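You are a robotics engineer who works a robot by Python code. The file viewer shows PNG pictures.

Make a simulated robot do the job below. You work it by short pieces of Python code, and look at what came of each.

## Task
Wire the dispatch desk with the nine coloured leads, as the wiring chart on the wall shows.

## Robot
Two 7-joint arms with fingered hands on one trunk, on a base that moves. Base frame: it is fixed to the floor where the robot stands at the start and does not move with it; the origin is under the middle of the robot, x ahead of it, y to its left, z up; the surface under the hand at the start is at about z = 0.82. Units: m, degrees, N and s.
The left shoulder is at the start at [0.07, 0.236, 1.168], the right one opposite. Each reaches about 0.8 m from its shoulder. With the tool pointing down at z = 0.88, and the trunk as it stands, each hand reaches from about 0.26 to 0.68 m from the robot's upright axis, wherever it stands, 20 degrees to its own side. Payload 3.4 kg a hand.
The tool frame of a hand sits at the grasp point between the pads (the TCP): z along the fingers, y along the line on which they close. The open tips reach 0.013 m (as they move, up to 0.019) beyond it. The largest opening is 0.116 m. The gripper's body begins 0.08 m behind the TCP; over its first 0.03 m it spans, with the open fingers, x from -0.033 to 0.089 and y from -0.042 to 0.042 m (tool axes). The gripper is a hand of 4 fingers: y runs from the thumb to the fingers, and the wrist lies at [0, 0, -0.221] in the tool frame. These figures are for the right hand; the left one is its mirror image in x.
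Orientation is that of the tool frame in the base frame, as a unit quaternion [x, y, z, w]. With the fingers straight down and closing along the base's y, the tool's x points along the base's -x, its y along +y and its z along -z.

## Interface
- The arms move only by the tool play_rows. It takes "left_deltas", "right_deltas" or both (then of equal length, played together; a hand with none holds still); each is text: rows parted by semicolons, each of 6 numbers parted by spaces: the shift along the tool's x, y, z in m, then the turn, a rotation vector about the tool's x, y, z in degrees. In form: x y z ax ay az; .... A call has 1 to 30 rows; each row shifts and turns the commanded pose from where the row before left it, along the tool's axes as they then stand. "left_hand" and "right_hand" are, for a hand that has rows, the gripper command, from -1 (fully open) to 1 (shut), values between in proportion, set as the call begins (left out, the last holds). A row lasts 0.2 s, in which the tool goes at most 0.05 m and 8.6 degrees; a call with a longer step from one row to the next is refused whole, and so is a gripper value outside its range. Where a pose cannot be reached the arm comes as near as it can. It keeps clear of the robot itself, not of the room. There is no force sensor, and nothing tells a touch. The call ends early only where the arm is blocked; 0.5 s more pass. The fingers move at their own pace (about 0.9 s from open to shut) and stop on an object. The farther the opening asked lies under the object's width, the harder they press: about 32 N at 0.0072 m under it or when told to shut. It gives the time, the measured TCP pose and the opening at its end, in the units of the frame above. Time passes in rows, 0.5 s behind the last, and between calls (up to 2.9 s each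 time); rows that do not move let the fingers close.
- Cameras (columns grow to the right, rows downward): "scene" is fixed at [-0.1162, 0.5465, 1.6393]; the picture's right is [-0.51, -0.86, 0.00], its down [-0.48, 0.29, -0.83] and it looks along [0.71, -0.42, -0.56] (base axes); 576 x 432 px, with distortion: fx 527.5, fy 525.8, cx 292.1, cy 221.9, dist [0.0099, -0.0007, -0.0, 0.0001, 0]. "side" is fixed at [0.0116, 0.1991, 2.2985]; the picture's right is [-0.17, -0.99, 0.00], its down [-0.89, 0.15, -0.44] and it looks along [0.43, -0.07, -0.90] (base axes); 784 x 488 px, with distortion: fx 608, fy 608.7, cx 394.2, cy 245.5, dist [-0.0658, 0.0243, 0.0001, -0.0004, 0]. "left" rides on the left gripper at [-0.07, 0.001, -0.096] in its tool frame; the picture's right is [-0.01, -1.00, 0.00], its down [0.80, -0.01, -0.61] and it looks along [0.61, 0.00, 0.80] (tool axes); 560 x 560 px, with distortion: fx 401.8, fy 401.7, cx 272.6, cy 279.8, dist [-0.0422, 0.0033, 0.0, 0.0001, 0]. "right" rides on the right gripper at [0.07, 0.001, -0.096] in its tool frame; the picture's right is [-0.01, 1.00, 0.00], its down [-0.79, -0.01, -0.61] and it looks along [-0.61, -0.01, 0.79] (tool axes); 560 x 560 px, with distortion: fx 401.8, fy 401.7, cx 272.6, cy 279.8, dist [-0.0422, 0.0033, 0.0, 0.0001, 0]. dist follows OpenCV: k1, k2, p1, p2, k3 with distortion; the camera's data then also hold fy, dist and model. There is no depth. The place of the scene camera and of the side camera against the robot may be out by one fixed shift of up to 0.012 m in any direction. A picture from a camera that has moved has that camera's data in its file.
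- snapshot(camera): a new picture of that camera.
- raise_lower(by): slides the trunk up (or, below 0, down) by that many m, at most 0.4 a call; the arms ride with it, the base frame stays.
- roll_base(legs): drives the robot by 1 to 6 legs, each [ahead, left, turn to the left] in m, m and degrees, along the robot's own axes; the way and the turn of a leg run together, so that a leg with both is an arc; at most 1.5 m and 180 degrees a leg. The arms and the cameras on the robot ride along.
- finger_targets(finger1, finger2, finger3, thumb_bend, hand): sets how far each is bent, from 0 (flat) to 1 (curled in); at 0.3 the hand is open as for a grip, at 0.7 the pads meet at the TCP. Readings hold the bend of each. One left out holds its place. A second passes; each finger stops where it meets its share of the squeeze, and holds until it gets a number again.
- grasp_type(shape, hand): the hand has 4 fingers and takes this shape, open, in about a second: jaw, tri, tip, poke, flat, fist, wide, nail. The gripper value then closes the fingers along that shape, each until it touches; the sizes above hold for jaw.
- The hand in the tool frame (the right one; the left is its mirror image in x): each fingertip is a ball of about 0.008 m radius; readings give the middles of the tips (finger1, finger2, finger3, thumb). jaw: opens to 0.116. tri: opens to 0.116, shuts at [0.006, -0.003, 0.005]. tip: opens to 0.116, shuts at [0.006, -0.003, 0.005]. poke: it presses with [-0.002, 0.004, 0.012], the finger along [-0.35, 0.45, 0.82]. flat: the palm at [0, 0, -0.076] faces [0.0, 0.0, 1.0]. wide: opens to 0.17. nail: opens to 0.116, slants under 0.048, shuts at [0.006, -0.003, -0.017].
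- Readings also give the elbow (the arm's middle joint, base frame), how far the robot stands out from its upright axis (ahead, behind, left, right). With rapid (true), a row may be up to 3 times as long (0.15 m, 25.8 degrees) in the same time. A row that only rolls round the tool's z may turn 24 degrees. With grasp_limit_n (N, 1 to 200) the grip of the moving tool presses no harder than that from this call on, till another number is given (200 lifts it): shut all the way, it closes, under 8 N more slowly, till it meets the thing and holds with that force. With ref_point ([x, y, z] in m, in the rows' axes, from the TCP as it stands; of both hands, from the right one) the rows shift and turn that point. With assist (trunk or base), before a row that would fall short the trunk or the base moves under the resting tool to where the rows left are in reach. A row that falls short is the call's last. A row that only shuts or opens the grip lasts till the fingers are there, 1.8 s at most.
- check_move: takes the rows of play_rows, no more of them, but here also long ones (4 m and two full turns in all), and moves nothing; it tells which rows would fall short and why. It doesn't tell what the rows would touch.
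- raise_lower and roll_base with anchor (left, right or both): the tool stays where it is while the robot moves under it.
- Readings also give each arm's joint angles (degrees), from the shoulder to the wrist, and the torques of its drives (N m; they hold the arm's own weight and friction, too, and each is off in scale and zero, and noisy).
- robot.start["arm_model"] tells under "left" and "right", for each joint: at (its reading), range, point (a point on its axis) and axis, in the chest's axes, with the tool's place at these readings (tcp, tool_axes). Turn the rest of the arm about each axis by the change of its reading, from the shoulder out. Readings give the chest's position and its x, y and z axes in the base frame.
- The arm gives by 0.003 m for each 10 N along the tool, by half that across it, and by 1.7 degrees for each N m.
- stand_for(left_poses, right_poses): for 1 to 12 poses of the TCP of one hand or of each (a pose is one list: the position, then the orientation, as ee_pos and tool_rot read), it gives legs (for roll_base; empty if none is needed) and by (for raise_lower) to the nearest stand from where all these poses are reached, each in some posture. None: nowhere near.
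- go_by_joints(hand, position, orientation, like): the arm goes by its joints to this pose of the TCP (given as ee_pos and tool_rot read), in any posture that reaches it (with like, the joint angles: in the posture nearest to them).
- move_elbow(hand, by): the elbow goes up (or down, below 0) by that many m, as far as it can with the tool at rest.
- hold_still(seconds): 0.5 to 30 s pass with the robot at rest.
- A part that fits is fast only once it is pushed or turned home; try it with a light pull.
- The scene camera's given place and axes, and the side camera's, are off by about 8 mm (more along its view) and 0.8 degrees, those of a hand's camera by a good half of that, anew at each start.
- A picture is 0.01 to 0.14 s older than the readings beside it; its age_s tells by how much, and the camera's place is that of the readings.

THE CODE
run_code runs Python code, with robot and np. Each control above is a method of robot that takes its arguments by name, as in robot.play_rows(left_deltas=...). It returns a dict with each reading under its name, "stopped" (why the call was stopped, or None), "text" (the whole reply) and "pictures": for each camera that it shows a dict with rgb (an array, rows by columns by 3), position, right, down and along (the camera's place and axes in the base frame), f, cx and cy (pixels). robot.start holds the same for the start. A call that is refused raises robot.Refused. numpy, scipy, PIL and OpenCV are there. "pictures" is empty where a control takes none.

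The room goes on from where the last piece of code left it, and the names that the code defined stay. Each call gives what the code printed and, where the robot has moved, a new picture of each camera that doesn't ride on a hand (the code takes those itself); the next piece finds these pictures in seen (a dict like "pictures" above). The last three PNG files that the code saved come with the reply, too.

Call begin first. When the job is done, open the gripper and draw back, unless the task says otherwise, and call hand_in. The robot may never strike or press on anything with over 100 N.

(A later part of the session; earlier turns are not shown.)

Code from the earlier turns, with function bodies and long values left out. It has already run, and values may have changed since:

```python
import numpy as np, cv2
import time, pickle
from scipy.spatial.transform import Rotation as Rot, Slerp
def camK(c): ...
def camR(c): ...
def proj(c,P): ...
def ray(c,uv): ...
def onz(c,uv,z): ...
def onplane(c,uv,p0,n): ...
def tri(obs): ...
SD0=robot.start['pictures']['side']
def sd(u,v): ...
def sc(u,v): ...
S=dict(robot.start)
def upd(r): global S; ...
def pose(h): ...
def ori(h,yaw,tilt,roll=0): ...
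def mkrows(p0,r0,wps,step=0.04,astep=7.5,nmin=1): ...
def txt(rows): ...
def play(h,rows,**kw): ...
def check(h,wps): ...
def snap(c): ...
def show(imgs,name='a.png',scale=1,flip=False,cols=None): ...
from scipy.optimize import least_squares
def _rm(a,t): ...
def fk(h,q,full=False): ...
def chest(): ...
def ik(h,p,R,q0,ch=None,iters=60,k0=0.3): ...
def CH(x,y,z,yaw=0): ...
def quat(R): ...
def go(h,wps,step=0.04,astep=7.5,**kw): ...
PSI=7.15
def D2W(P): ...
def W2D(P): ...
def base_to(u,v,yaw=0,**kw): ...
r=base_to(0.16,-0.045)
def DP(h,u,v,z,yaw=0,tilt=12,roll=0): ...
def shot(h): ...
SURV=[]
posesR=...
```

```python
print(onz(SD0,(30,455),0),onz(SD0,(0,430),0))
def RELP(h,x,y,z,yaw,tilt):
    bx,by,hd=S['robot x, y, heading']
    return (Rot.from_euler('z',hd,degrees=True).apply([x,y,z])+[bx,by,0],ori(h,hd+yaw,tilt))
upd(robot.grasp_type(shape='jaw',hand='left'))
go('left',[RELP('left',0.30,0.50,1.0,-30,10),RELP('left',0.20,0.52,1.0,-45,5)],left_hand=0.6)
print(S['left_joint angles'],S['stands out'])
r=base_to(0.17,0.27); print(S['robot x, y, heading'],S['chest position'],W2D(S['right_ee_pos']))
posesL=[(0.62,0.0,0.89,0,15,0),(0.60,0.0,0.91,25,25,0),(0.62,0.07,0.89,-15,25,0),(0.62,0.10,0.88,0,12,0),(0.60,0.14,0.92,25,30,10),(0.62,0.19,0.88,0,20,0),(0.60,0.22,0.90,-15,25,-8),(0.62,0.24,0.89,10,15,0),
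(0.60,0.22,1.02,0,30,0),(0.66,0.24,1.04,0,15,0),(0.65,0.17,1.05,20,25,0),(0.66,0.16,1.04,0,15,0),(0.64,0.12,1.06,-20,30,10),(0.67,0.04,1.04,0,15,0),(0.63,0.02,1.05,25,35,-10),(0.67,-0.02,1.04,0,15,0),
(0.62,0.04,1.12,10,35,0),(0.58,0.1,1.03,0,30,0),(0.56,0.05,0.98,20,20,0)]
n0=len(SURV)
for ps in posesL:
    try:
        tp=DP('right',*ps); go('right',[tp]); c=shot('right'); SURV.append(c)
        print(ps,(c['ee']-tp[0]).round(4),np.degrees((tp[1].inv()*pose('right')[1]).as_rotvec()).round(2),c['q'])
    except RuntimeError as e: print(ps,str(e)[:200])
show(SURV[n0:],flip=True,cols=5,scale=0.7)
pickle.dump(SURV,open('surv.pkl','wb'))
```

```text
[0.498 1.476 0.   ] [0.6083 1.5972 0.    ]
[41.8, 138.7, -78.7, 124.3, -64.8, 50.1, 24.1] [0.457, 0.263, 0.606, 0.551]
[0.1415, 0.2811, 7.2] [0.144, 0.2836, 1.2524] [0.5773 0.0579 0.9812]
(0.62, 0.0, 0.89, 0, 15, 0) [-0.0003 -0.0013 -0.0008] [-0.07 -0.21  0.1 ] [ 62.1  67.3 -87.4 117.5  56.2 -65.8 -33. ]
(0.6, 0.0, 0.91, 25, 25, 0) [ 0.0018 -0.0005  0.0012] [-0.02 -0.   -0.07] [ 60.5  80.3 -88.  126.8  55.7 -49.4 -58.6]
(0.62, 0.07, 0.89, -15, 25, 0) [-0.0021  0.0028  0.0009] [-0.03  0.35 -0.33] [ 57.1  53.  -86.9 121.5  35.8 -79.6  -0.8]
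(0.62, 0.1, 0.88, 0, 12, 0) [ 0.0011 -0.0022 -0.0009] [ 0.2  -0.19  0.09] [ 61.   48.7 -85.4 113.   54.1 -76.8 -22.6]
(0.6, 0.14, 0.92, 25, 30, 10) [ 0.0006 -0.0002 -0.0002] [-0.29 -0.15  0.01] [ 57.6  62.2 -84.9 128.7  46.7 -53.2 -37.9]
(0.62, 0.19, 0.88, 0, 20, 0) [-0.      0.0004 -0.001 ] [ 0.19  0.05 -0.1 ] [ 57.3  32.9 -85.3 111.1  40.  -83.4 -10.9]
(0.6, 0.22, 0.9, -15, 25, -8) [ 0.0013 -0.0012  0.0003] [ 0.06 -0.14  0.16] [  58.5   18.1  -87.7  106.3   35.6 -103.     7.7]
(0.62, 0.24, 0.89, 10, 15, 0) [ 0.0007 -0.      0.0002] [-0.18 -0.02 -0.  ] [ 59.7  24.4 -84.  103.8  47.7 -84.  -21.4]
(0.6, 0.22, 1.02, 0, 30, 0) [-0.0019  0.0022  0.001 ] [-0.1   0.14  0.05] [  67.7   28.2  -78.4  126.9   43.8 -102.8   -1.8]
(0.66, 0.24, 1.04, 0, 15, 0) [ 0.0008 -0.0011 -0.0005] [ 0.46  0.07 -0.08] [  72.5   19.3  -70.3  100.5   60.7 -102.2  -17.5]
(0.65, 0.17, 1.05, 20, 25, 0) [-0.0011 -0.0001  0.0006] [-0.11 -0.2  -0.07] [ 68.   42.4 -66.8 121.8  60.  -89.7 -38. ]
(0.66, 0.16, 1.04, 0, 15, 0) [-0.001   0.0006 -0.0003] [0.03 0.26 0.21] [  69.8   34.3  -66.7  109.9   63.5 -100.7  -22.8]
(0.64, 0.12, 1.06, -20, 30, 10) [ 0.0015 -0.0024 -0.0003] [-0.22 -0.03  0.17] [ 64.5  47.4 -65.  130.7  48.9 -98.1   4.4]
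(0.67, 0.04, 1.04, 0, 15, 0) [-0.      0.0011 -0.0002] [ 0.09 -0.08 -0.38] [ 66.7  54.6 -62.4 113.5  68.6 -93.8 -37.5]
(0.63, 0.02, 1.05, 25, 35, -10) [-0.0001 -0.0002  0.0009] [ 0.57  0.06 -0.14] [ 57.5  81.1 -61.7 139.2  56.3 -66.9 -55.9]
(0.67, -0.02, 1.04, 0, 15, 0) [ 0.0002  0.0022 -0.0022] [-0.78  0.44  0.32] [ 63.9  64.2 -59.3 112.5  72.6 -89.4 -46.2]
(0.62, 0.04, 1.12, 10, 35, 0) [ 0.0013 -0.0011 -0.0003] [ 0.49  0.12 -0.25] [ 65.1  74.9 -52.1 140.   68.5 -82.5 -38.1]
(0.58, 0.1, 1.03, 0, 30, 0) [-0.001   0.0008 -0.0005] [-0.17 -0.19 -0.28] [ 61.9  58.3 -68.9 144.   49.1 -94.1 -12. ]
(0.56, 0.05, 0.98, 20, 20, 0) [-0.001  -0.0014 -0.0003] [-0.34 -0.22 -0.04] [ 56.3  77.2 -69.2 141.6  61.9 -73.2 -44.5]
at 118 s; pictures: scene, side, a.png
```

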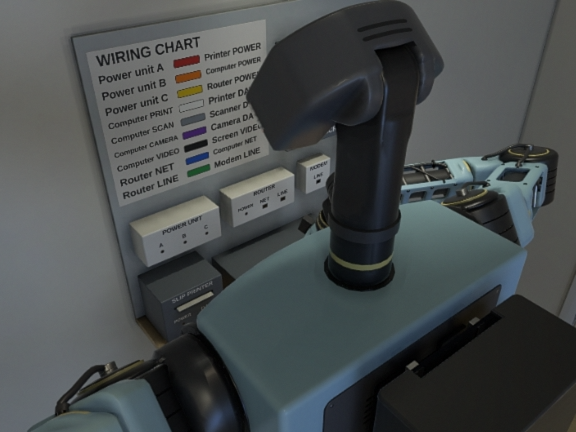

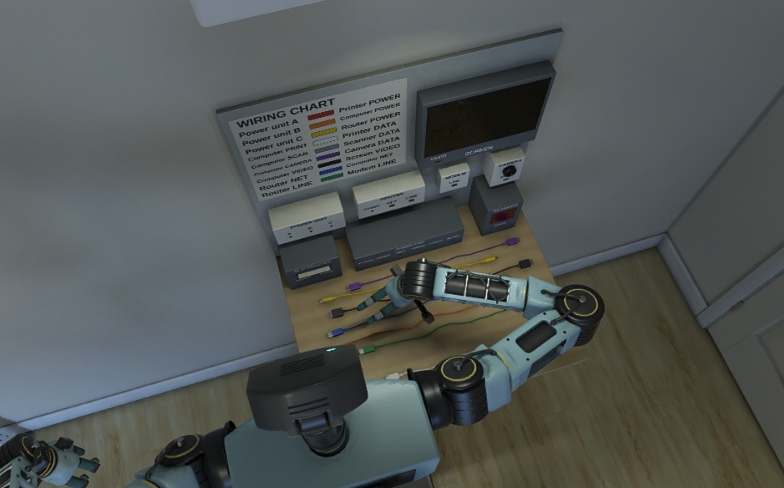

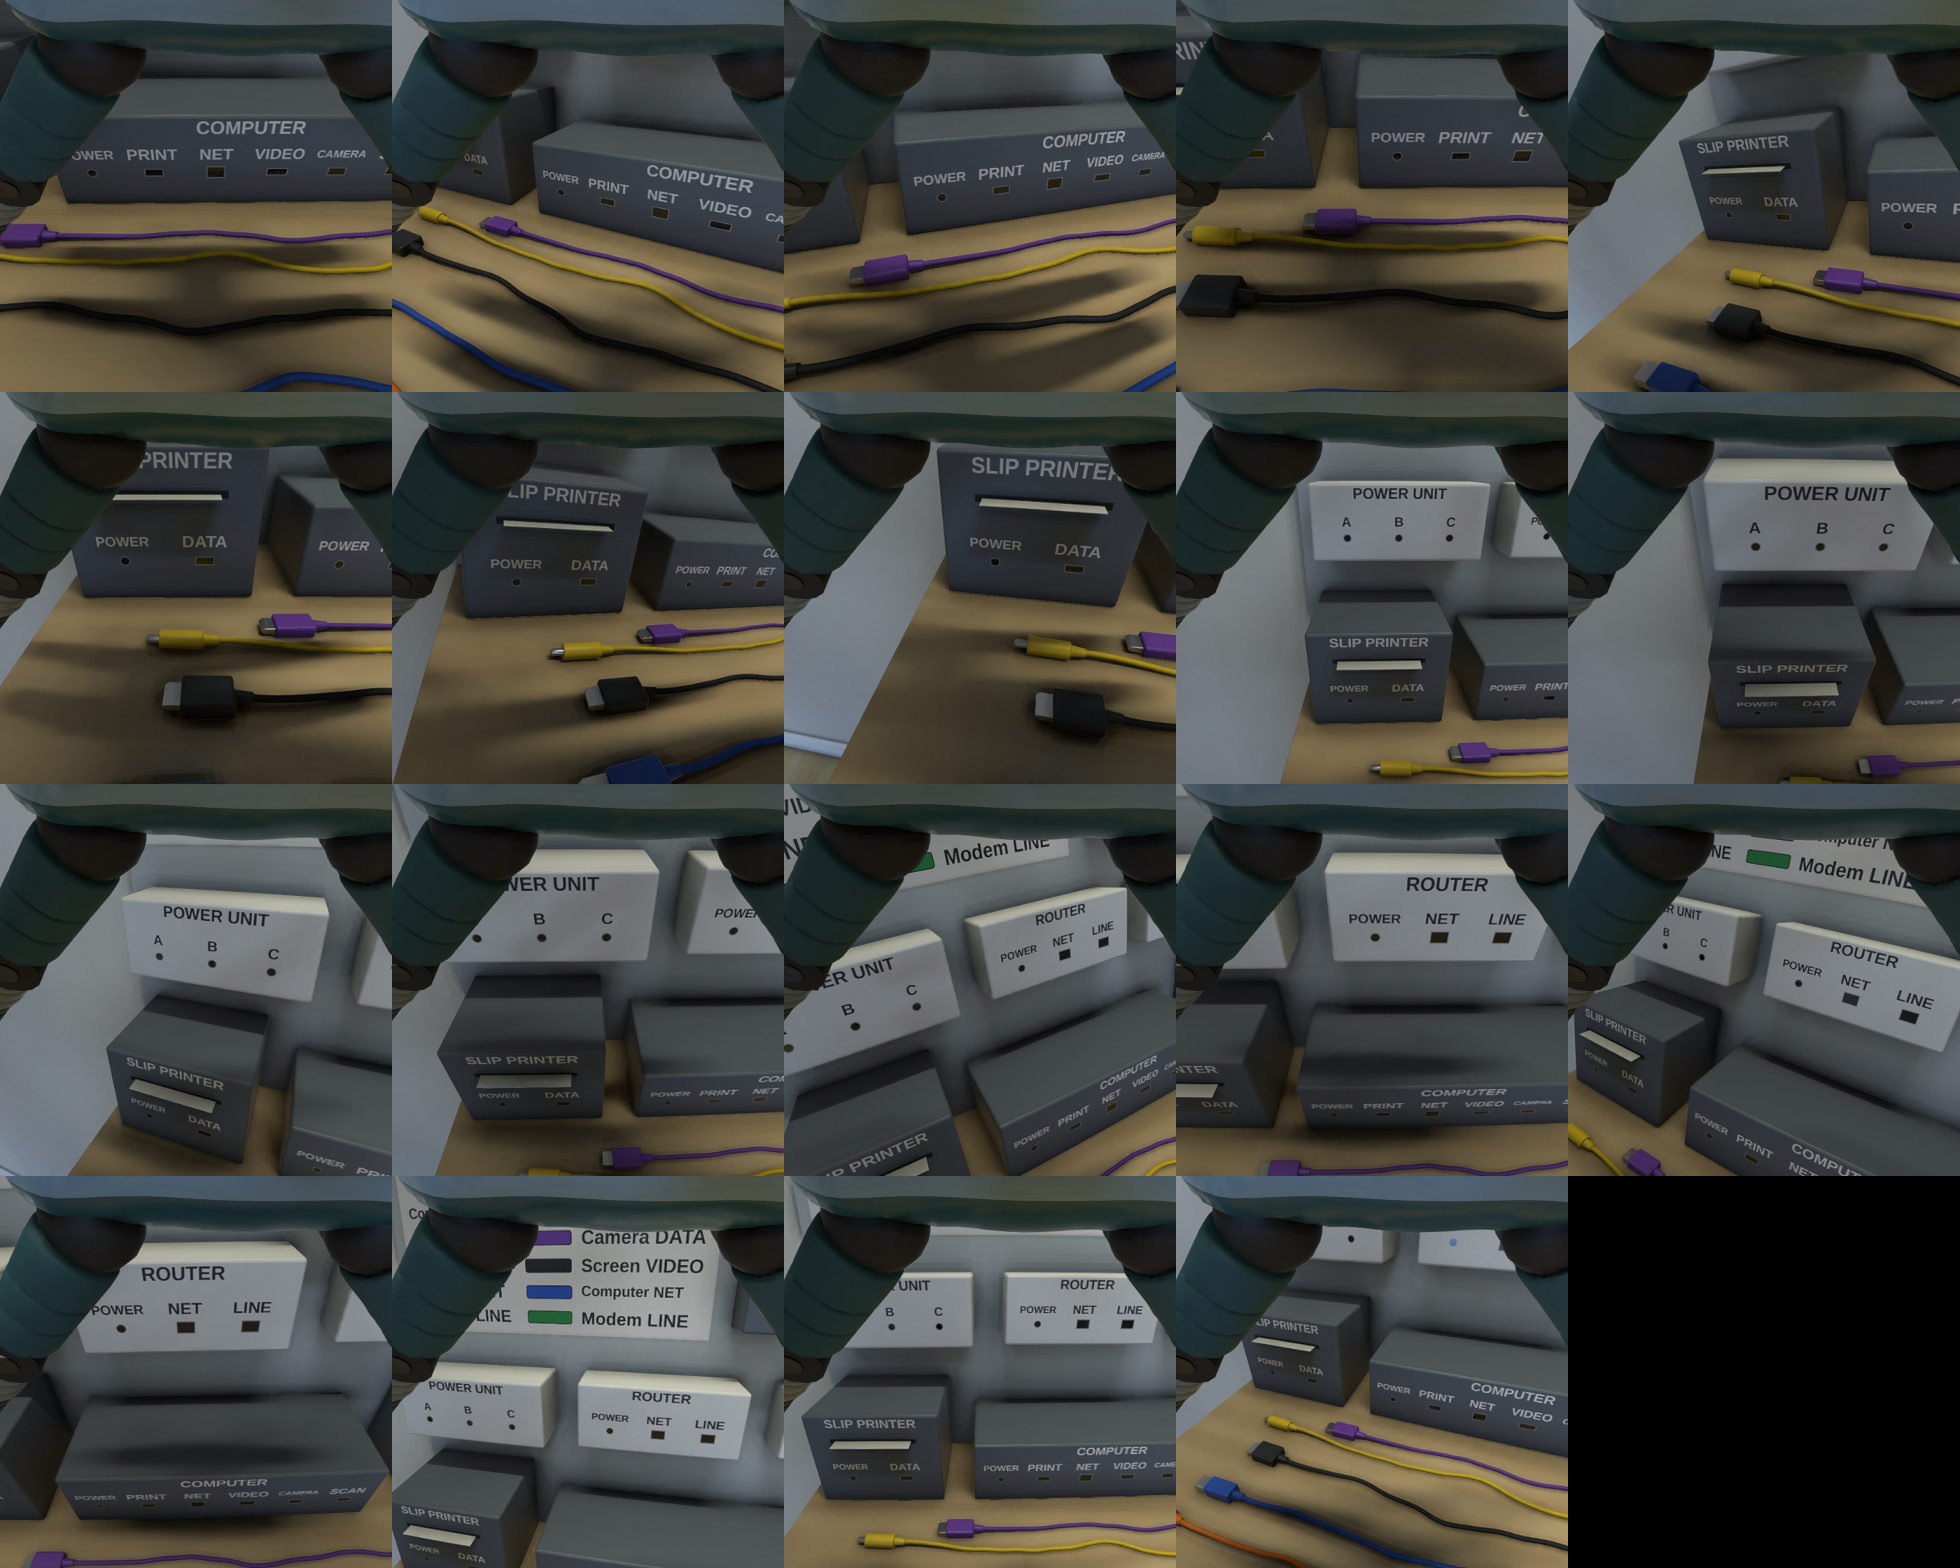

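```python
RDW=Rot.from_euler('z',-PSI,degrees=True).as_matrix()
def toD(c):
    d=dict(c)
    for k in ('position','right','down','along'): d[k]=RDW@np.array(c[k],float)
    return d
SV=[toD(c) for c in SURV]
picks={'scanner':[(0,189,172),(1,246,199),(2,257,187)],'cSCAN':[(1,119,172),(2,88,205),(3,207,154),(5,302,170),(7,253,310)],
'cCAMERA':[(1,84,166),(3,143,154),(5,241,170),(7,207,311)],'cVIDEO':[(5,178,170),(7,161,311),(19,277,172)],'cNET':[(5,116,170),(7,114,312),(19,216,172)],
'cPRINT':[(7,68,312),(19,154,173),(21,217,190)],'cPOWER':[(7,22,312),(19,92,173),(21,157,197)],
'pPOWER':[(24,125,169),(26,211,170),(27,174,308)],'pDATA':[(24,204,169),(26,290,177),(27,231,308)],
'A':[(27,171,146),(29,159,172)],'B':[(27,222,146),(29,212,180)],'C':[(27,273,146),(29,271,188)],
'rPOWER':[(15,39,263),(16,88,267),(32,199,153)],'rNET':[(7,105,145),(9,113,161),(15,88,263),(32,263,153)],'rLINE':[(7,154,145),(9,158,168),(15,137,263),(32,326,153)],
'modem':[(7,266,142),(9,283,180),(10,191,146),(11,129,213),(14,181,259)],'camera':[(10,360,162),(11,264,183),(12,214,157),(14,307,281)],'video':[(14,131,145),(15,204,143),(16,220,178)]}
SK={}
for k,o in picks.items():
    P,e=tri([(SV[i],np.array([559-x/0.7,559-y/0.7])) for i,x,y in o]); SK[k]=P; print(k,P,e)
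def projn(c,P):
    Q=(np.asarray(P,float)-c['position'])@camR(c).T
    z=np.maximum(Q[...,2],1e-3);x=Q[...,0]/z;y=Q[...,1]/z;r2=np.minimum(x*x+y*y,4);k=c['dist']
    f=1+k[0]*r2+k[1]*r2*r2
    return np.stack([c['f']*(x*f+2*k[2]*x*y+k[3]*(r2+2*x*x))+c['cx'],c['fy']*(y*f+k[2]*(r2+2*y*y)+2*k[3]*x*y)+c['cy']],-1)
def ortho(c,P0,w,h,res=0.00025,ex=(0,-1,0),ey=(0,0,-1),img=None):
    nx=int(round(w/res))|1;ny=int(round(h/res))|1
    X,Y=np.meshgrid((np.arange(nx)-(nx-1)/2)*res,(np.arange(ny)-(ny-1)/2)*res)
    P=np.array(P0)+X[...,None]*np.array(ex)+Y[...,None]*np.array(ey)
    uv=projn(c,P).astype(np.float32)
    return cv2.remap(c['rgb'] if img is None else img,uv[...,0],uv[...,1],cv2.INTER_CUBIC,borderValue=0)
best={'scanner':0,'cSCAN':3,'cCAMERA':3,'cVIDEO':5,'cNET':19,'cPRINT':19,'cPOWER':22,'pPOWER':24,'pDATA':24,'A':28,'B':28,'C':30,'rPOWER':32,'rNET':34,'rLINE':34,'modem':10,'camera':12,'video':15}
show([ortho(SV[best[k]],SK[k]+[0,0,0.01],0.06,0.06,0.0002) for k in SK],cols=6)
```

```text
scanner [ 0.7096 -0.2899  0.8455] [2.1, 3.4, 3.8]
cSCAN [ 0.7119 -0.1559  0.8467] [3.7, 6.5, 3.2, 1.6, 2.4]
cCAMERA [ 0.7108 -0.108   0.8478] [1.4, 3.6, 0.9, 2.1]
cVIDEO [ 0.7143 -0.0605  0.8452] [1.1, 1.7, 2.8]
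cNET [ 0.713  -0.0125  0.846 ] [0.6, 1.5, 2.1]
cPRINT [0.7109 0.0349 0.8466] [2.9, 1.3, 2.6]
cPOWER [0.7105 0.083  0.8472] [2.3, 0.9, 2.3]
pPOWER [0.7153 0.2498 0.8456] [0.9, 1.7, 0.8]
pDATA [0.715  0.1893 0.8455] [1.4, 1.5, 0.2]
A [0.7578 0.2487 1.0088] [0.5, 0.5]
B [0.7582 0.1994 1.0082] [0.2, 0.2]
C [0.7575 0.1501 1.0084] [0.7, 0.9]
rPOWER [0.7674 0.0432 1.0106] [2.5, 4.1, 3.9]
rNET [ 0.7678 -0.0066  1.0091] [2.7, 2.8, 0.8, 2.8]
rLINE [ 0.7684 -0.0555  1.0084] [1.9, 2.0, 0.6, 1.9]
modem [ 0.7801 -0.17    1.0094] [1.6, 5.1, 3.4, 2.2, 3.4]
camera [ 0.7594 -0.2993  1.0058] [1.8, 1.0, 3.8, 4.2]
video [ 0.7733 -0.1216  1.1346] [2.7, 3.4, 3.7]
at 118 s; pictures: a.png
```

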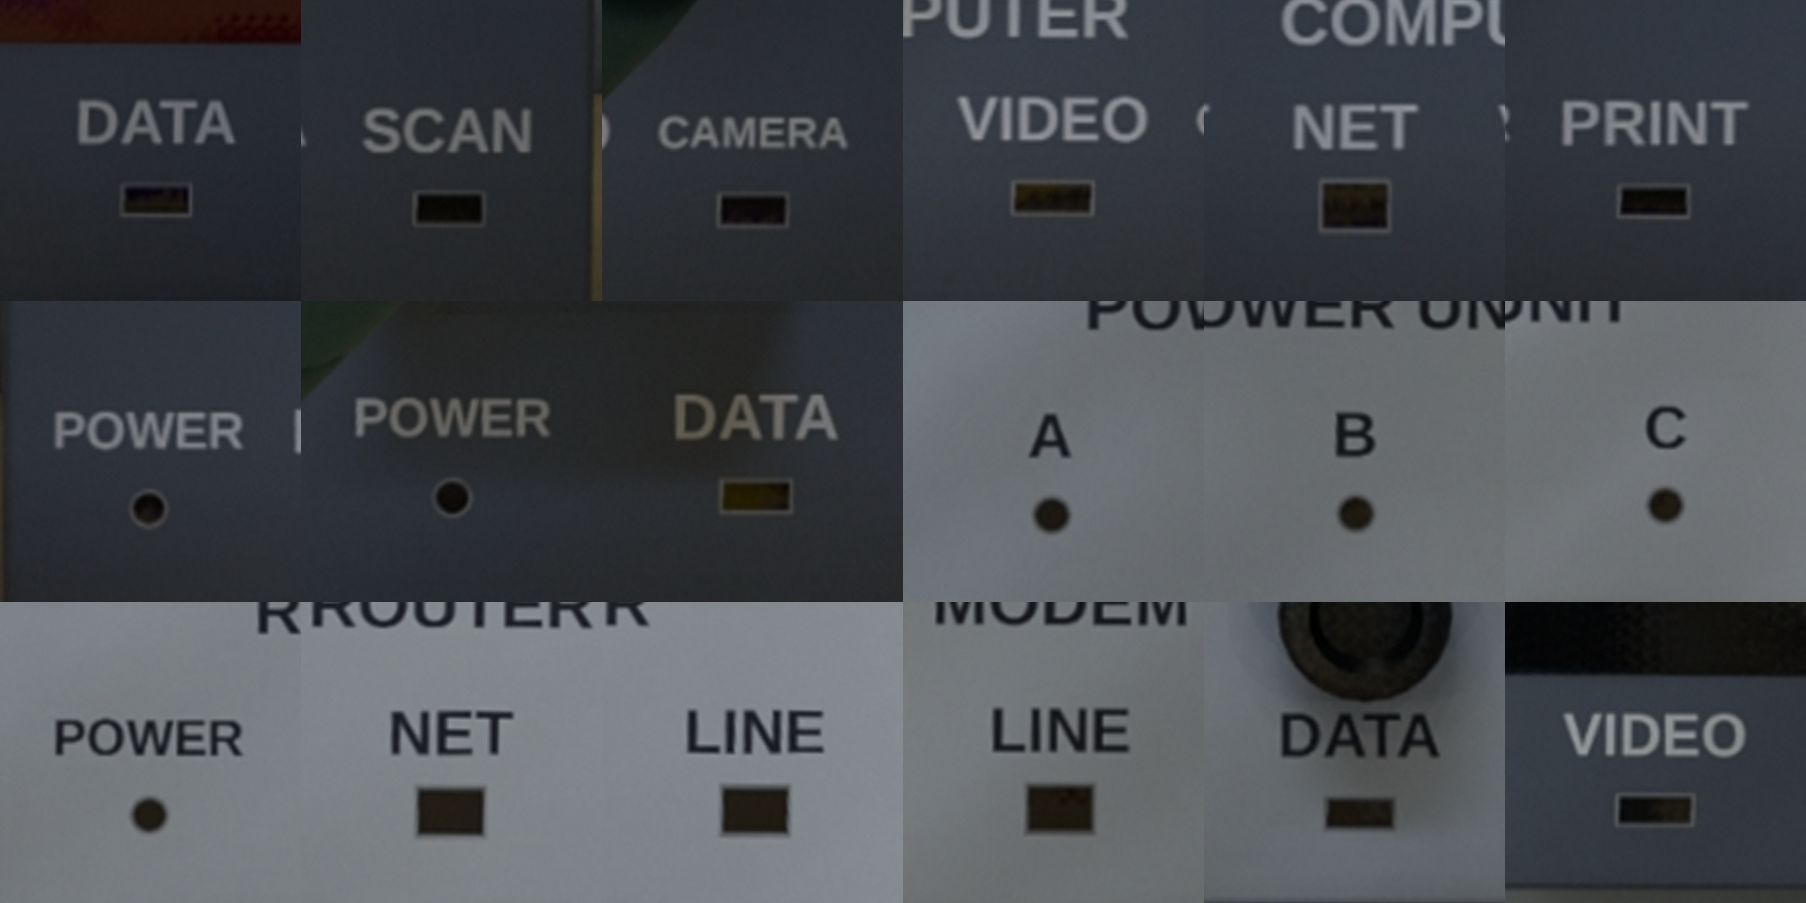

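```python
DEV={'scanner':['scanner'],'comp':['cSCAN','cCAMERA','cVIDEO','cNET','cPRINT','cPOWER'],'printer':['pPOWER','pDATA'],'pu':['A','B','C'],'router':['rPOWER','rNET','rLINE'],'modem':['modem'],'camera':['camera'],'screen':['video']}
DOF={s:d for d,l in DEV.items() for s in l}
def gray(im): return cv2.cvtColor(im,cv2.COLOR_RGB2GRAY).astype(np.float32)
RES=0.00025
PATCH={}
def addpatch(name,dev,P,w,h,vi):
    T=gray(ortho(SV[vi],P,w,h,RES)); PATCH[name]=dict(dev=dev,P=np.array(P,float),w=w,h=h,T=T,vi=vi)
for k in SK:
    c=SV[best[k]]
    if k in 'ABC': addpatch(k+'_l',DOF[k],SK[k]+[0,0,0.0155],0.016,0.014,best[k])
    else:
        addpatch(k+'_l',DOF[k],SK[k]+[0,0.009,0.0155],0.02,0.014,best[k]); addpatch(k+'_r',DOF[k],SK[k]+[0,-0.009,0.0155],0.02,0.014,best[k])
def mpix(i,x,y,u): return onplane(SV[i],np.array([559-x/0.7,559-y/0.7]),[u,0,0],np.array([1.,0,0]))
for nm,dev,i,x,y in [('COMP1','comp',19,220,128),('COMP2','comp',19,282,128),('SCN1','scanner',1,232,72),('SCN2','scanner',1,285,74),('PR1','printer',26,215,76),('PR2','printer',26,295,76),('PU1','pu',28,220,101),('PU2','pu',28,295,101),
  ('RT1','router',34,162,97),('RT2','router',34,207,97),('MD1','modem',10,172,94),('MD2','modem',10,210,94),('CM1','camera',14,292,211),('CM2','camera',14,333,211),('SC1','screen',15,305,143),('SC2','screen',15,350,143)]:
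    addpatch(nm,dev,mpix(i,x,y,np.mean([SK[s][0] for s in DEV[dev]])),0.024,0.016,i)
def track(c,p,rng=0.006,g=None):
    P=p['P']; d=P-c['position']; dist=np.linalg.norm(d)
    if d[0]/dist<0.55: return None
    cs=P+np.array([[0,a*p['w']/2,b*p['h']/2] for a in(-1,1) for b in(-1,1)])
    uv=projn(c,cs)
    if (uv<3).any() or (uv>556).any() or d@c['along']<0.03: return None
    I=gray(ortho(c,P,p['w']+2*rng,p['h']+2*rng,RES))
    s=max(0.5,dist/401/RES*0.5)
    T=cv2.GaussianBlur(p['T'],(0,0),s); I=cv2.GaussianBlur(I,(0,0),0.8)
    M=cv2.matchTemplate(I,T,cv2.TM_CCOEFF_NORMED); y,x=np.unravel_index(M.argmax(),M.shape)
    if not(0<x<M.shape[1]-1 and 0<y<M.shape[0]-1): return None
    sx=0.5*(M[y,x-1]-M[y,x+1])/(M[y,x-1]-2*M[y,x]+M[y,x+1]);sy=0.5*(M[y-1,x]-M[y+1,x])/(M[y-1,x]-2*M[y,x]+M[y+1,x])
    dx=(x+sx-(M.shape[1]-1)/2)*RES;dy=(y+sy-(M.shape[0]-1)/2)*RES
    return projn(c,P+[0,-dx,-dy]),float(M[y,x])
def trackall(views,thr=0.9,rng=0.006):
    O=[]
    for i,c in enumerate(views):
        for n,p in PATCH.items():
            t=track(c,p,rng)
            if t and t[1]>thr: O.append((i,n,t[0],t[1]))
    return O
OBS=trackall(SV,0.88); print(len(OBS),np.bincount([o[0] for o in OBS]))
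show([np.repeat(np.clip(p['T']*1.5,0,255).astype(np.uint8)[...,None],3,2) for p in PATCH.values()],cols=12)
```

```text
390 [ 2  7  4  4 13  9 12 20  6 11  6 10  4  8 17 16 11 17 13 11 12 12  5  8  7 11  6 14  5  7  6 14  8 11  7 14 27 15]
at 118 s; pictures: a.png
```

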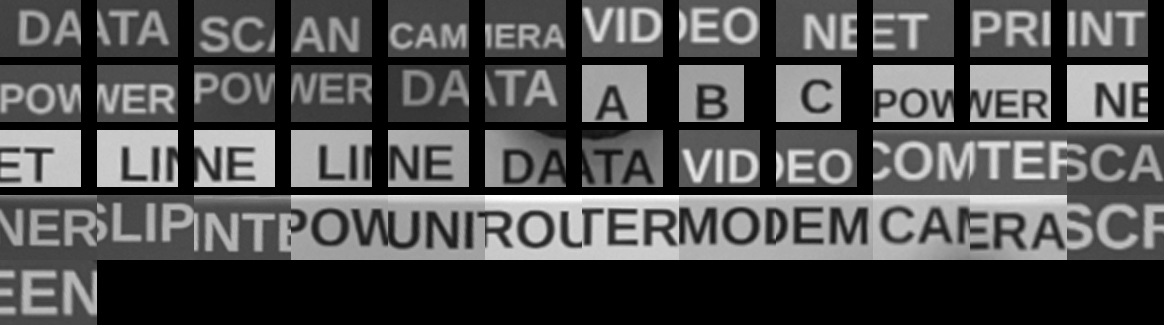

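```python
from scipy.sparse import lil_matrix
def adj(c,he=None,dv=None):
    """he: rotvec,trans in camera axes; dv: world rotvec about camera, world shift"""
    R=camR(c);p=np.array(c['position'],float)
    if he is not None:
        p=p+R.T@he[3:]; R=Rot.from_rotvec(he[:3]).as_matrix().T@R
    if dv is not None:
        R=R@Rot.from_rotvec(dv[:3]).as_matrix().T; p=p+dv[3:]
    d=dict(c);d['position']=p;d['right'],d['down'],d['along']=R;return d
def runBA(views,OBS,sp=0.0004,sr=0.08,spx=0.2,he0=np.zeros(6),grp=None):
    names=[n for n in PATCH if sum(o[1]==n for o in OBS)>=2]; ni={n:i for i,n in enumerate(names)}
    O=[o for o in OBS if o[1] in ni]; nv=len(views); devs=list(DEV)
    grp=grp or [0]*nv; ng=max(grp)+1
    x0=np.r_[he0,np.zeros(6*nv),np.concatenate([PATCH[n]['P'] for n in names]),np.zeros(6*ng),[np.mean([PATCH[n]['P'][0] for n in names if PATCH[n]['dev']==d]) for d in devs],0]
    a=6;b=a+6*nv;cc=b+3*len(names);dd=cc+6*ng
    byv=[[o for o in O if o[0]==i] for i in range(nv)]
    idx=[np.array([ni[o[1]] for o in l],int) for l in byv]; uvs=[np.array([o[2] for o in l]).reshape(-1,2) for l in byv]
    di=np.array([devs.index(PATCH[n]['dev']) for n in names])
    def cams(x):
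        out=[]
        for i,c in enumerate(views):
            g=x[cc+6*grp[i]:cc+6*grp[i]+6]; dv=x[a+6*i:a+6*i+6].copy()
            dv[:3]+=g[:3]; dv[3:]+=g[3:]+np.cross(g[:3],c['position']-np.array([0.55,0,0.95]))
            out.append(adj(c,x[:6],dv))
        return out
    def f(x):
        P=x[b:cc].reshape(-1,3);cs=cams(x)
        r=[((projn(cs[i],P[idx[i]])-uvs[i])/spx).ravel() for i in range(nv)]
        V=x[a:b].reshape(-1,6);G=x[cc:dd].reshape(-1,6)
        r+=[(V[:,:3]/np.radians(sr)).ravel(),(V[:,3:]/sp).ravel(),x[:3]/0.02,x[3:6]/0.01,(G[:,:3]/[0.001,0.001,0.003]).ravel(),(G[:,3:]/[0.003,0.003,0.0005]).ravel(),(P[:,0]-x[dd:-1][di]-x[-1]*P[:,1])/0.0001]
        return np.concatenate(r)
    s=least_squares(f,x0,loss='soft_l1',f_scale=2,x_scale=0.001,max_nfev=25)
    x=s.x; n=2*len(O)
    print('rms px',np.sqrt(np.mean(s.fun[:n]**2))*spx,'med',np.median(np.abs(s.fun[:n]))*spx)
    cov=np.linalg.inv(s.jac.T@s.jac)
    print('he',np.degrees(x[:3]),x[3:6]*1000,'sd',np.degrees(np.sqrt(np.diag(cov))[:3]),np.sqrt(np.diag(cov))[3:6]*1000)
    V=x[a:b].reshape(-1,6);print('view sd',np.degrees(V[:,:3].std(0)),V[:,3:].std(0)*1000)
    print('grp',x[cc:dd].reshape(-1,6)*[57.3,57.3,57.3,1000,1000,1000]);print('planes',dict(zip(devs,x[dd:-1].round(4))),'slope deg',np.degrees(x[-1]))
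    return dict(he=x[:6],V=V,P=dict(zip(names,x[b:cc].reshape(-1,3))),cams=cams(x),planes=dict(zip(devs,x[dd:-1])),slope=x[-1])
t=time.time();grp=[0]*19+[1]*19
BA=runBA(SV,OBS,grp=grp);print(time.time()-t)
print((BA['V']*[57.3,57.3,57.3,1000,1000,1000]).round(2))
```

```text
rms px 0.07688300643705767 med 0.030791414776999204
he [-0.1309 -0.4956 -0.2075] [ 7.3889 -0.3912 -7.3407] sd [0.0449 0.0627 0.0494] [0.4604 0.582  0.45  ]
view sd [0.0433 0.0432 0.0404] [0.5459 0.5    0.5804]
grp [[-0.048  -0.0218 -0.2444  3.129  -4.1848 -3.3316]
 [-0.0644 -0.0131 -0.2735  3.3423 -3.9742 -2.907 ]]
planes {'scanner': np.float64(0.711), 'comp': np.float64(0.7109), 'printer': np.float64(0.7109), 'pu': np.float64(0.7588), 'router': np.float64(0.7687), 'modem': np.float64(0.7786), 'camera': np.float64(0.7589), 'screen': np.float64(0.7783)} slope deg -0.03430052820386947
56.273008823394775
[[-0.01 -0.04 -0.01  0.21 -0.19  0.34]
 [-0.1   0.03 -0.06  0.15 -0.29 -0.4 ]
 [-0.01 -0.07  0.   -0.26  0.05  2.41]
 [-0.03 -0.04 -0.05  0.2  -0.89  0.35]
 [ 0.03 -0.03 -0.01 -0.39 -1.34  0.64]
 [-0.03  0.03 -0.01 -0.24 -0.15 -0.35]
 [ 0.07  0.    0.02  0.48  0.07 -0.32]
 [-0.06 -0.01  0.02  0.04  0.96 -0.22]
 [-0.04 -0.   -0.    0.18 -0.2  -0.11]
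 [-0.01 -0.05 -0.05  1.07 -0.46 -0.15]
 [-0.01  0.03  0.03  0.15  0.11 -0.5 ]
 [-0.02  0.09 -0.02 -0.57 -0.05 -0.93]
 [ 0.   -0.06 -0.03  0.72 -0.28  0.29]
 [-0.01  0.06  0.08 -0.43  0.76 -0.29]
 [-0.03  0.02 -0.05  0.37  0.4  -0.38]
 [ 0.06 -0.13 -0.01 -0.03  0.08  0.93]
 [-0.01  0.04 -0.05 -0.35 -0.34 -0.22]
 [ 0.04  0.06  0.08 -0.62  0.82 -0.2 ]
 [ 0.08  0.02  0.03 -0.3   0.53  0.15]
 [ 0.    0.03  0.01  0.83 -0.23 -1.15]
 [-0.07  0.06  0.03 -0.54  0.24 -0.4 ]
 [-0.05 -0.01  0.05  0.39  0.04 -0.05]
 [ 0.02  0.04 -0.01 -0.19  0.01 -0.48]
 [-0.03 -0.06 -0.05  0.49 -0.56  0.71]
 [ 0.01  0.02 -0.04 -0.3  -0.3  -0.01]
 [-0.02 -0.04  0.04  0.14  0.63  0.41]
 [-0.08 -0.01 -0.02  0.2  -0.75 -0.  ]
 [-0.03  0.01 -0.    0.18  0.29 -0.05]
 [-0.   -0.05 -0.02  1.29 -0.46  0.2 ]
 [ 0.02 -0.01  0.03 -0.15  0.34  0.32]
 [-0.02 -0.01  0.03 -0.06  0.38 -0.11]
 [ 0.07  0.01 -0.11 -1.12 -0.65 -0.14]
 [-0.01  0.    0.01 -0.02  0.06 -0.01]
 [-0.05  0.03  0.03 -0.71  0.37 -0.4 ]
 [ 0.01 -0.01 -0.01  1.32 -0.07 -0.25]
 [ 0.09  0.02 -0.06  0.24 -0.02 -0.39]
 [-0.01  0.    0.05 -0.84  0.93  0.2 ]
 [-0.02 -0.03 -0.05 -0.52 -0.49  0.73]]
at 118 s; pictures: none, as the robot has not moved
```

```python
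def pq(c,Q):
    z=np.maximum(Q[...,2],1e-3);x=Q[...,0]/z;y=Q[...,1]/z;r2=np.minimum(x*x+y*y,4);k=c['dist']
    f=1+k[0]*r2+k[1]*r2*r2
    return np.stack([c['f']*(x*f+2*k[2]*x*y+k[3]*(r2+2*x*x))+c['cx'],c['fy']*(y*f+k[2]*(r2+2*y*y)+2*k[3]*x*y)+c['cy']],-1)
def runBA(views,OBS,sp=0.0005,sr=0.05,spx=0.1,he0=np.zeros(6)):
    names=[n for n in PATCH if sum(o[1]==n for o in OBS)>=2]; ni={n:i for i,n in enumerate(names)}
    O=[o for o in OBS if o[1] in ni]; nv=len(views); devs=list(DEV)
    vi=np.array([o[0] for o in O]);pi=np.array([ni[o[1]] for o in O]);uv=np.array([o[2] for o in O])
    Rs=np.array([camR(c) for c in views]);ps=np.array([c['position'] for c in views]);di=np.array([devs.index(PATCH[n]['dev']) for n in names])
    he=np.array(he0,float);V=np.zeros((nv,6));P=np.array([PATCH[n]['P'] for n in names]);pl=np.array([P[di==k,0].mean() for k in range(len(devs))]);sl=np.zeros(2)
    def res(he,V,P):
        p=ps+np.einsum('nij,i->nj',Rs,he[3:])+V[:,3:]
        R=Rot.from_rotvec(he[:3]).as_matrix().T@Rs@Rot.from_rotvec(V[:,:3]).as_matrix().transpose(0,2,1)
        return (pq(views[0],np.einsum('nij,nj->ni',R[vi],P[pi]-p[vi]))-uv).ravel()/spx
    n=2*len(O);a=6;b=a+6*nv;c_=b+3*len(P);N=c_+len(devs)+2;rows=np.arange(n);e=1e-6
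    for it in range(15):
        r=res(he,V,P);J=np.zeros((n,N))
        for k in range(6):
            d=np.zeros(6);d[k]=e;J[:,k]=(res(he+d,V,P)-r)/e;J[rows,a+6*np.repeat(vi,2)+k]=(res(he,V+d,P)-r)/e
        for k in range(3):
            d=np.zeros(3);d[k]=e;J[rows,b+3*np.repeat(pi,2)+k]=(res(he,V,P+d)-r)/e
        w=1/np.sqrt(1+(np.repeat(np.linalg.norm(r.reshape(-1,2),axis=1),2)/2)**2)
        sg=np.r_[[0.02]*3,[0.01]*3,np.tile([np.radians(sr)]*3+[sp]*3,nv)]
        J2=np.zeros((b,N));J2[np.arange(b),np.arange(b)]=1/sg;r2=np.r_[he,V.ravel()]/sg
        zc=np.array([P[di==k,2].mean() for k in range(len(devs))])[di]
        J3=np.zeros((len(P),N));m=np.arange(len(P));J3[m,b+3*m]=1;J3[m,c_+di]=-1;J3[:,-2]=-P[:,1];J3[:,-1]=-(P[:,2]-zc);r3=P[:,0]-pl[di]-sl[0]*P[:,1]-sl[1]*(P[:,2]-zc)
        JJ=np.vstack([J*w[:,None],J2,J3/5e-5]);rr=np.r_[r*w,r2,r3/5e-5]
        dx=-np.linalg.lstsq(JJ,rr,rcond=None)[0]
        he+=dx[:6];V+=dx[a:b].reshape(-1,6);P+=dx[b:c_].reshape(-1,3);pl+=dx[c_:-2];sl+=dx[-2:]
    sd_=np.sqrt(np.diag(np.linalg.inv(JJ.T@JJ)))
    print('rms px',np.sqrt(np.mean(r**2))*spx,'med',np.median(np.abs(r))*spx,'he',np.degrees(he[:3]),he[3:]*1000,'sd',np.degrees(sd_[:3]),sd_[3:6]*1000)
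    print('view sd',np.degrees(V[:,:3].std(0)),V[:,3:].std(0)*1000,'planes',dict(zip(devs,[round(float(x),4) for x in pl])),'slope',np.degrees(sl))
    return dict(he=he,V=V,P=dict(zip(names,P)),cams=[adj(c,he,V[i]) for i,c in enumerate(views)],planes=dict(zip(devs,pl)),slope=sl)
BA=runBA(SV,OBS)
PSI=PSI-np.degrees(BA['slope'][0]); print('PSI',PSI)
dR=Rot.from_euler('z',BA['slope'][0]).as_matrix()
RDW=Rot.from_euler('z',-PSI,degrees=True).as_matrix()
SV=[toD(c) for c in SURV]
for n,P in BA['P'].items(): PATCH[n]['P']=dR@P
BA=runBA(SV,OBS,he0=BA['he'])
for rep in range(2):
    for n,p in PATCH.items():
        if n in BA['P']: p['P']=BA['P'][n].copy()
        p['T']=gray(ortho(BA['cams'][p['vi']],p['P'],p['w'],p['h'],RES))
    OBS=trackall(BA['cams'],0.93,0.003);print(len(OBS))
    BA=runBA(SV,OBS,he0=BA['he'])
for n,p in PATCH.items():
    if n in BA['P']: p['P']=BA['P'][n].copy()
HE=BA['he'].copy()
print(BA['V'][:19].mean(0)*1000,BA['V'][19:].mean(0)*1000)
```

```text
rms px 0.03408727177838075 med 0.019890077961193242 he [-0.1365 -0.4941 -0.2433] [ 7.5876  2.1014 -8.9813] sd [0.0322 0.0299 0.0273] [0.3662 0.519  0.3916]
view sd [0.0427 0.0255 0.0264] [0.5698 0.5181 0.6177] planes {'scanner': 0.7074, 'comp': 0.7074, 'printer': 0.7073, 'pu': 0.7552, 'router': 0.7653, 'modem': 0.7754, 'camera': 0.7553, 'screen': 0.7753} slope [-0.3662 -0.0049]
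PSI 7.516199959765027
rms px 0.034087127872791854 med 0.01989898794376188 he [-0.1365 -0.4941 -0.2433] [ 7.5877  2.1014 -8.9813] sd [0.0322 0.0299 0.0273] [0.3662 0.519  0.3916]
view sd [0.0427 0.0255 0.0264] [0.5697 0.5183 0.6177] planes {'scanner': 0.7073, 'comp': 0.7073, 'printer': 0.7073, 'pu': 0.7552, 'router': 0.7653, 'modem': 0.7753, 'camera': 0.7553, 'screen': 0.7753} slope [ 0.     -0.0049]
416
rms px 0.029496086801160445 med 0.01763555209953438 he [-0.1293 -0.5033 -0.2407] [ 7.6277  2.1801 -8.9698] sd [0.0318 0.029  0.0268] [0.3617 0.514  0.3907]
view sd [0.0422 0.026  0.0259] [0.5663 0.5254 0.6196] planes {'scanner': 0.7074, 'comp': 0.7074, 'printer': 0.7074, 'pu': 0.7553, 'router': 0.7653, 'modem': 0.7754, 'camera': 0.7554, 'screen': 0.7753} slope [ 0.0037 -0.0119]
416
rms px 0.029472221922725608 med 0.01773719893392922 he [-0.1294 -0.5035 -0.2408] [ 7.6274  2.1823 -8.9729] sd [0.0318 0.029  0.0268] [0.3617 0.514  0.3907]
view sd [0.0422 0.0259 0.0258] [0.5663 0.526  0.6192] planes {'scanner': 0.7074, 'comp': 0.7074, 'printer': 0.7074, 'pu': 0.7553, 'router': 0.7653, 'modem': 0.7754, 'camera': 0.7554, 'screen': 0.7753} slope [ 0.0035 -0.0125]
[ 0.0024  0.035  -0.0342 -0.0114 -0.0471 -0.0782] [-0.0232 -0.0985  0.0481  0.0114  0.0471  0.0782]
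at 118 s; pictures: none, as the robot has not moved
```

```python
PL=BA['planes']
for k in SK:
    c=BA['cams'][best[k]]
    # re-pick through the best view
    SK[k]=onplane(c,projn(SV[best[k]],dR@SK[k]),[PL[DOF[k]],0,0],np.array([1.,0,0])) if 'SKdone' not in globals() else SK[k]
SKdone=True
AV={}
for k in SK:
    vs=sorted(set(o[0] for o in OBS if o[1]==k+'_l')&set(o[0] for o in OBS if o[1] in(k+'_r',) or k in 'ABC'))
    vs=sorted(vs,key=lambda i:np.linalg.norm(BA['cams'][i]['position']-SK[k])**2/max(1e-3,(SK[k][0]-BA['cams'][i]['position'][0])))[:5]
    AV[k]=np.mean([ortho(BA['cams'][i],SK[k],0.024,0.02,0.0001).astype(float) for i in vs],0)
show([np.clip(a*2,0,255).astype(np.uint8) for a in AV.values()],cols=6)
```

```text
at 118 s; pictures: a.png
```

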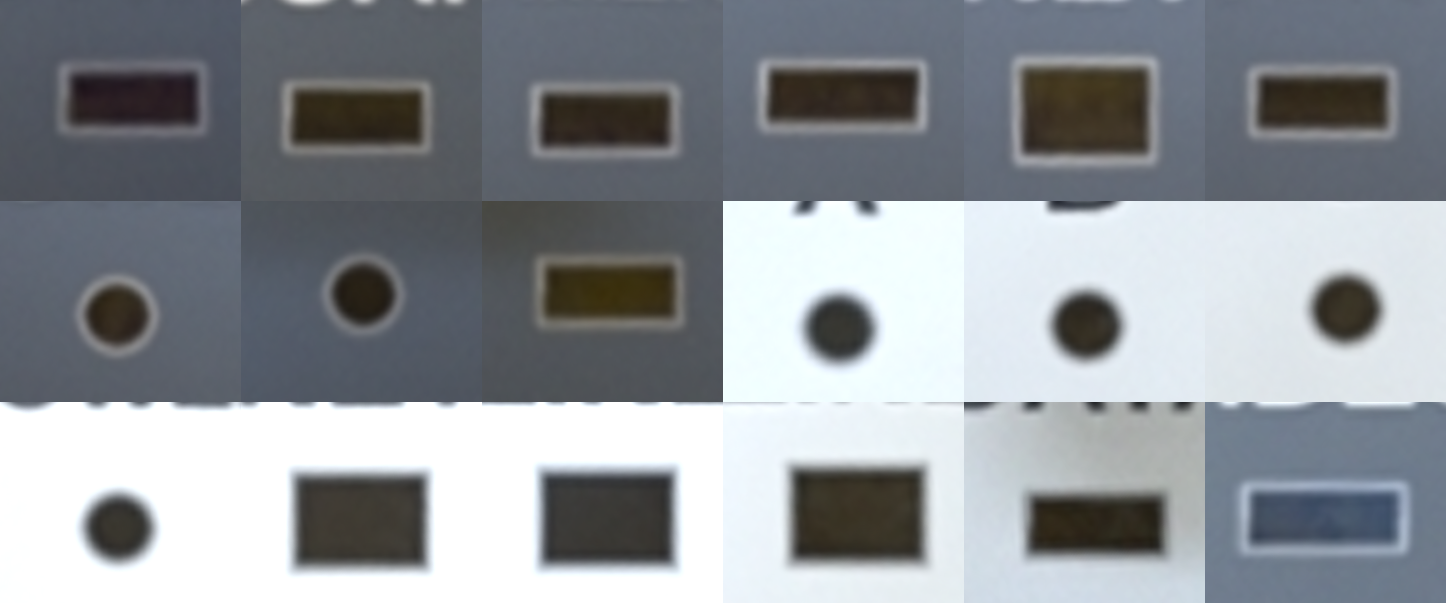

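```python
for k in SK:
    g=gray(np.clip(AV[k],0,255).astype(np.uint8)); g=cv2.GaussianBlur(g,(0,0),1.5)
    bg=np.median(g); m=(g<(bg+g[90:130,110:130].min())/2).astype(np.uint8); m[:30]=0
    n,lab,st,cen=cv2.connectedComponentsWithStats(m); j=1+np.argmax(st[1:,4])
    cx,cy=cen[j]; SK[k]=SK[k]+[0,-(cx-120)*1e-4,-(cy-100)*1e-4]
    print(k,SK[k].round(5),st[j,2:4]/10)
SK0={k:v.copy() for k,v in SK.items()}
```

```text
scanner [ 0.7074 -0.2903  0.85  ] [12.4  4.8]
cSCAN [ 0.7074 -0.1553  0.852 ] [12.6  4.9]
cCAMERA [ 0.7074 -0.1074  0.852 ] [12.5  4.9]
cVIDEO [ 0.7074 -0.0593  0.852 ] [14.6  4.7]
cNET [ 0.7074 -0.0114  0.8519] [12.3  8.2]
cPRINT [0.7074 0.0366 0.8519] [12.5  4.8]
cPOWER [0.7074 0.0845 0.8519] [5.8 5.5]
pPOWER [0.7074 0.2496 0.8548] [5.8 5.6]
pDATA [0.7074 0.1895 0.8548] [12.6  4.7]
A [0.7553 0.2497 1.0138] [6.9 6.7]
B [0.7553 0.1996 1.0138] [6.8 6.7]
C [0.7553 0.1496 1.0139] [6.9 6.7]
rPOWER [0.7653 0.0446 1.0139] [6.8 6.6]
rNET [ 0.7653 -0.0054  1.0139] [13.4  9.4]
rLINE [ 0.7653 -0.0553  1.0139] [13.4  9.5]
modem [ 0.7754 -0.1703  1.0139] [13.4  9.4]
camera [ 0.7554 -0.3003  1.0099] [13.6  5.9]
video [ 0.7753 -0.1201  1.138 ] [14.4  4.8]
at 118 s; pictures: none, as the robot has not moved
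```

```python
# nominal mount (tool frame)
Ms=[];ts=[]
for c in SURV:
    Rt=Rot.from_quat(c['rot']); Ms.append(Rot.from_matrix(Rt.as_matrix().T@camR(c).T).as_quat()); ts.append(Rt.inv().apply(c['position']-c['ee']))
MR0=Rot.from_quat(Ms).mean().as_matrix(); MT0=np.mean(ts,0); print(MR0,MT0,np.std(ts,0))
MR=MR0@Rot.from_rotvec(HE[:3]).as_matrix(); MT=MT0+MR0@HE[3:]; print(MT)   # camera axes (columns) and place in the tool frame
def toolpose(c):
    Rt=camR(c).T@MR.T; return c['position']-Rt@MT,Rot.from_matrix(Rt)
def cam(): 
    c=adj(toD(shot('right')),HE); return c
def localize(c,thr=0.9,rng=0.004,sp=0.0007,sr=0.06,verbose=False):
    for rep in range(2):
        if rep==0: cc=c
        O=[(n,)+t for n,p in PATCH.items() if np.linalg.norm(p['P']-c['position'])<0.45 for t in [track(cc,p,rng if rep==0 else 0.0015)] if t and t[1]>thr]
        if not O: 
            c=dict(c);c['n']=0;c['dv']=np.zeros(6);c['rms']=0;return c
        P=np.array([PATCH[o[0]]['P'] for o in O]);uv=np.array([o[1] for o in O])
        sg=np.array([np.radians(sr)]*3+[sp]*3)
        f=lambda x: np.r_[(projn(adj(c,None,x*sg),P)-uv).ravel()/0.1,x]
        s=least_squares(f,np.zeros(6),loss='soft_l1',f_scale=2)
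        cc=adj(c,None,s.x*sg)
    cc['n']=len(O);cc['dv']=s.x*sg;cc['rms']=float(np.sqrt(np.mean(s.fun[:-6]**2))*0.1);cc['seen']=[o[0] for o in O]
    return cc
RD=lambda: Rot.from_matrix(RDW)
def poseD(h='right'):
    p,r=pose(h);return RDW@p,RD()*r
def nudge(dp=(0,0,0),drot=None,h='right',step=0.02,astep=6,ref=None,extra=0,**kw):
    """shift in desk axes, turn (rotvec deg, desk axes) about ref (desk point; default TCP)"""
    p,r=poseD(h); dR_=Rot.from_rotvec(np.radians(drot if drot is not None else (0,0,0)))
    p1=p+np.array(dp,float)
    if ref is not None: p1=p1+(dR_.apply(p-ref)-(p-ref))
    return play(h,mkrows(p,r,[(p1,dR_*r)],step,astep)+[np.zeros(6)]*extra,**kw)
go('right',[DP('right',0.655,0.04,0.90,0,12)])
out=[]
for d in [(0,0,0)]+[(0,0.0005,0)]*5+[(0,-0.0005,0)]*6+[(0,0,0.0005)]*5+[(0,0,-0.0005)]*6+[(0.001,0,0)]*3:
    nudge(d); c=localize(cam()); p,r=toolpose(c)
    if not out: p0,r0=p,r
    out.append(p); print(np.array(d)*1000,'vis',((p-p0)*1000).round(2),np.degrees((r*r0.inv()).as_rotvec()).round(2),'read',((poseD()[0]-p0)*1000).round(2),c['n'],round(c['rms'],2))
```

```text
[[-0.0094 -0.795  -0.6065]
 [ 1.     -0.0076 -0.0056]
 [-0.0001 -0.6065  0.795 ]] [ 0.0698  0.0018 -0.0955] [0.0008 0.001  0.001 ]
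[ 0.0734  0.0095 -0.1039]
[0 0 0] vis [0. 0. 0.] [0. 0. 0.] read [-0.23 -0.67  0.47] 10 0.03
[0.  0.5 0. ] vis [-0.17  0.13  0.16] [ 0.01 -0.03  0.01] read [-0.53 -0.63  0.67] 10 0.03
[0.  0.5 0. ] vis [0.67 0.67 0.71] [ 0.01  0.   -0.03] read [0.33 0.57 1.67] 10 0.02
[0.  0.5 0. ] vis [0.7  0.73 0.8 ] [-0.   -0.02 -0.03] read [0.35 0.67 1.77] 10 0.03
[0.  0.5 0. ] vis [0.37 2.33 0.81] [ 0.02 -0.07 -0.  ] read [-0.41  2.58  0.97] 10 0.03
[0.  0.5 0. ] vis [0.36 2.31 0.93] [ 0.02 -0.09 -0.  ] read [-0.41  2.58  1.07] 10 0.04
[ 0.  -0.5  0. ] vis [-0.11  2.76  0.51] [ 0.01 -0.08  0.  ] read [-0.77  2.93  0.67] 9 0.03
[ 0.  -0.5  0. ] vis [0.41 2.45 0.17] [-0.   -0.02 -0.02] read [0.44 2.17 0.77] 9 0.03
[ 0.  -0.5  0. ] vis [0.07 1.47 0.81] [ 0.02 -0.01 -0.01] read [0.67 3.15 0.97] 10 0.04
[ 0.  -0.5  0. ] vis [0.19 0.41 0.86] [0.04 0.1  0.02] read [-0.48  0.48  1.57] 10 0.03
[ 0.  -0.5  0. ] vis [0.19 0.29 0.92] [0.04 0.1  0.02] read [-0.5   0.38  1.67] 10 0.03
[ 0.  -0.5  0. ] vis [0.29 0.24 0.86] [0.03 0.1  0.02] read [-0.31  0.25  1.57] 10 0.03
[0.  0.  0.5] vis [0.56 0.06 0.45] [0.04 0.1  0.01] read [-0.13  0.13  1.17] 10 0.03
[0.  0.  0.5] vis [0.53 0.11 0.52] [0.04 0.11 0.02] read [-0.11  0.23  1.27] 10 0.04
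[0.  0.  0.5] vis [0.26 0.51 1.41] [-0.02 -0.01 -0.03] read [-0.78  0.52  2.27] 10 0.02
[0.  0.  0.5] vis [0.72 0.2  1.83] [-0.01  0.01 -0.04] read [-0.31  0.25  2.57] 10 0.02
[0.  0.  0.5] vis [0.7  0.22 1.89] [-0.01  0.01 -0.03] read [-0.31  0.25  2.67] 10 0.02
[ 0.   0.  -0.5] vis [1.08 0.   2.47] [-0.01  0.04 -0.04] read [1.68 0.09 3.17] 10 0.02
[ 0.   0.  -0.5] vis [ 0.14 -0.39  2.13] [-0.02  0.01 -0.05] read [ 0.24 -0.93  2.17] 10 0.02
[ 0.   0.  -0.5] vis [ 0.01 -0.52  1.95] [-0.02  0.02 -0.05] read [ 0.21 -1.13  1.97] 10 0.02
[ 0.   0.  -0.5] vis [0.32 0.41 1.14] [ 0.   -0.05  0.01] read [ 0.04 -0.1   1.87] 10 0.03
[ 0.   0.  -0.5] vis [ 0.15 -0.49  0.79] [ 0.01  0.05 -0.04] read [-0.29  1.16  1.67] 10 0.03
[ 0.   0.  -0.5] vis [ 0.14 -0.55  0.69] [-0.    0.04 -0.05] read [-0.22  0.95  1.57] 10 0.02
[1. 0. 0.] vis [ 1.27 -0.23 -0.13] [-0.    0.04 -0.03] read [ 1.13  0.47 -0.53] 10 0.03
[1. 0. 0.] vis [ 2.24  0.32 -0.46] [0.03 0.1  0.01] read [ 3.83  0.31 -1.13] 10 0.04
[1. 0. 0.] vis [ 3.38 -0.27 -0.05] [-0.01  0.08 -0.03] read [ 3.65 -0.27  0.67] 10 0.04
at 130 s; pictures: scene, side
```

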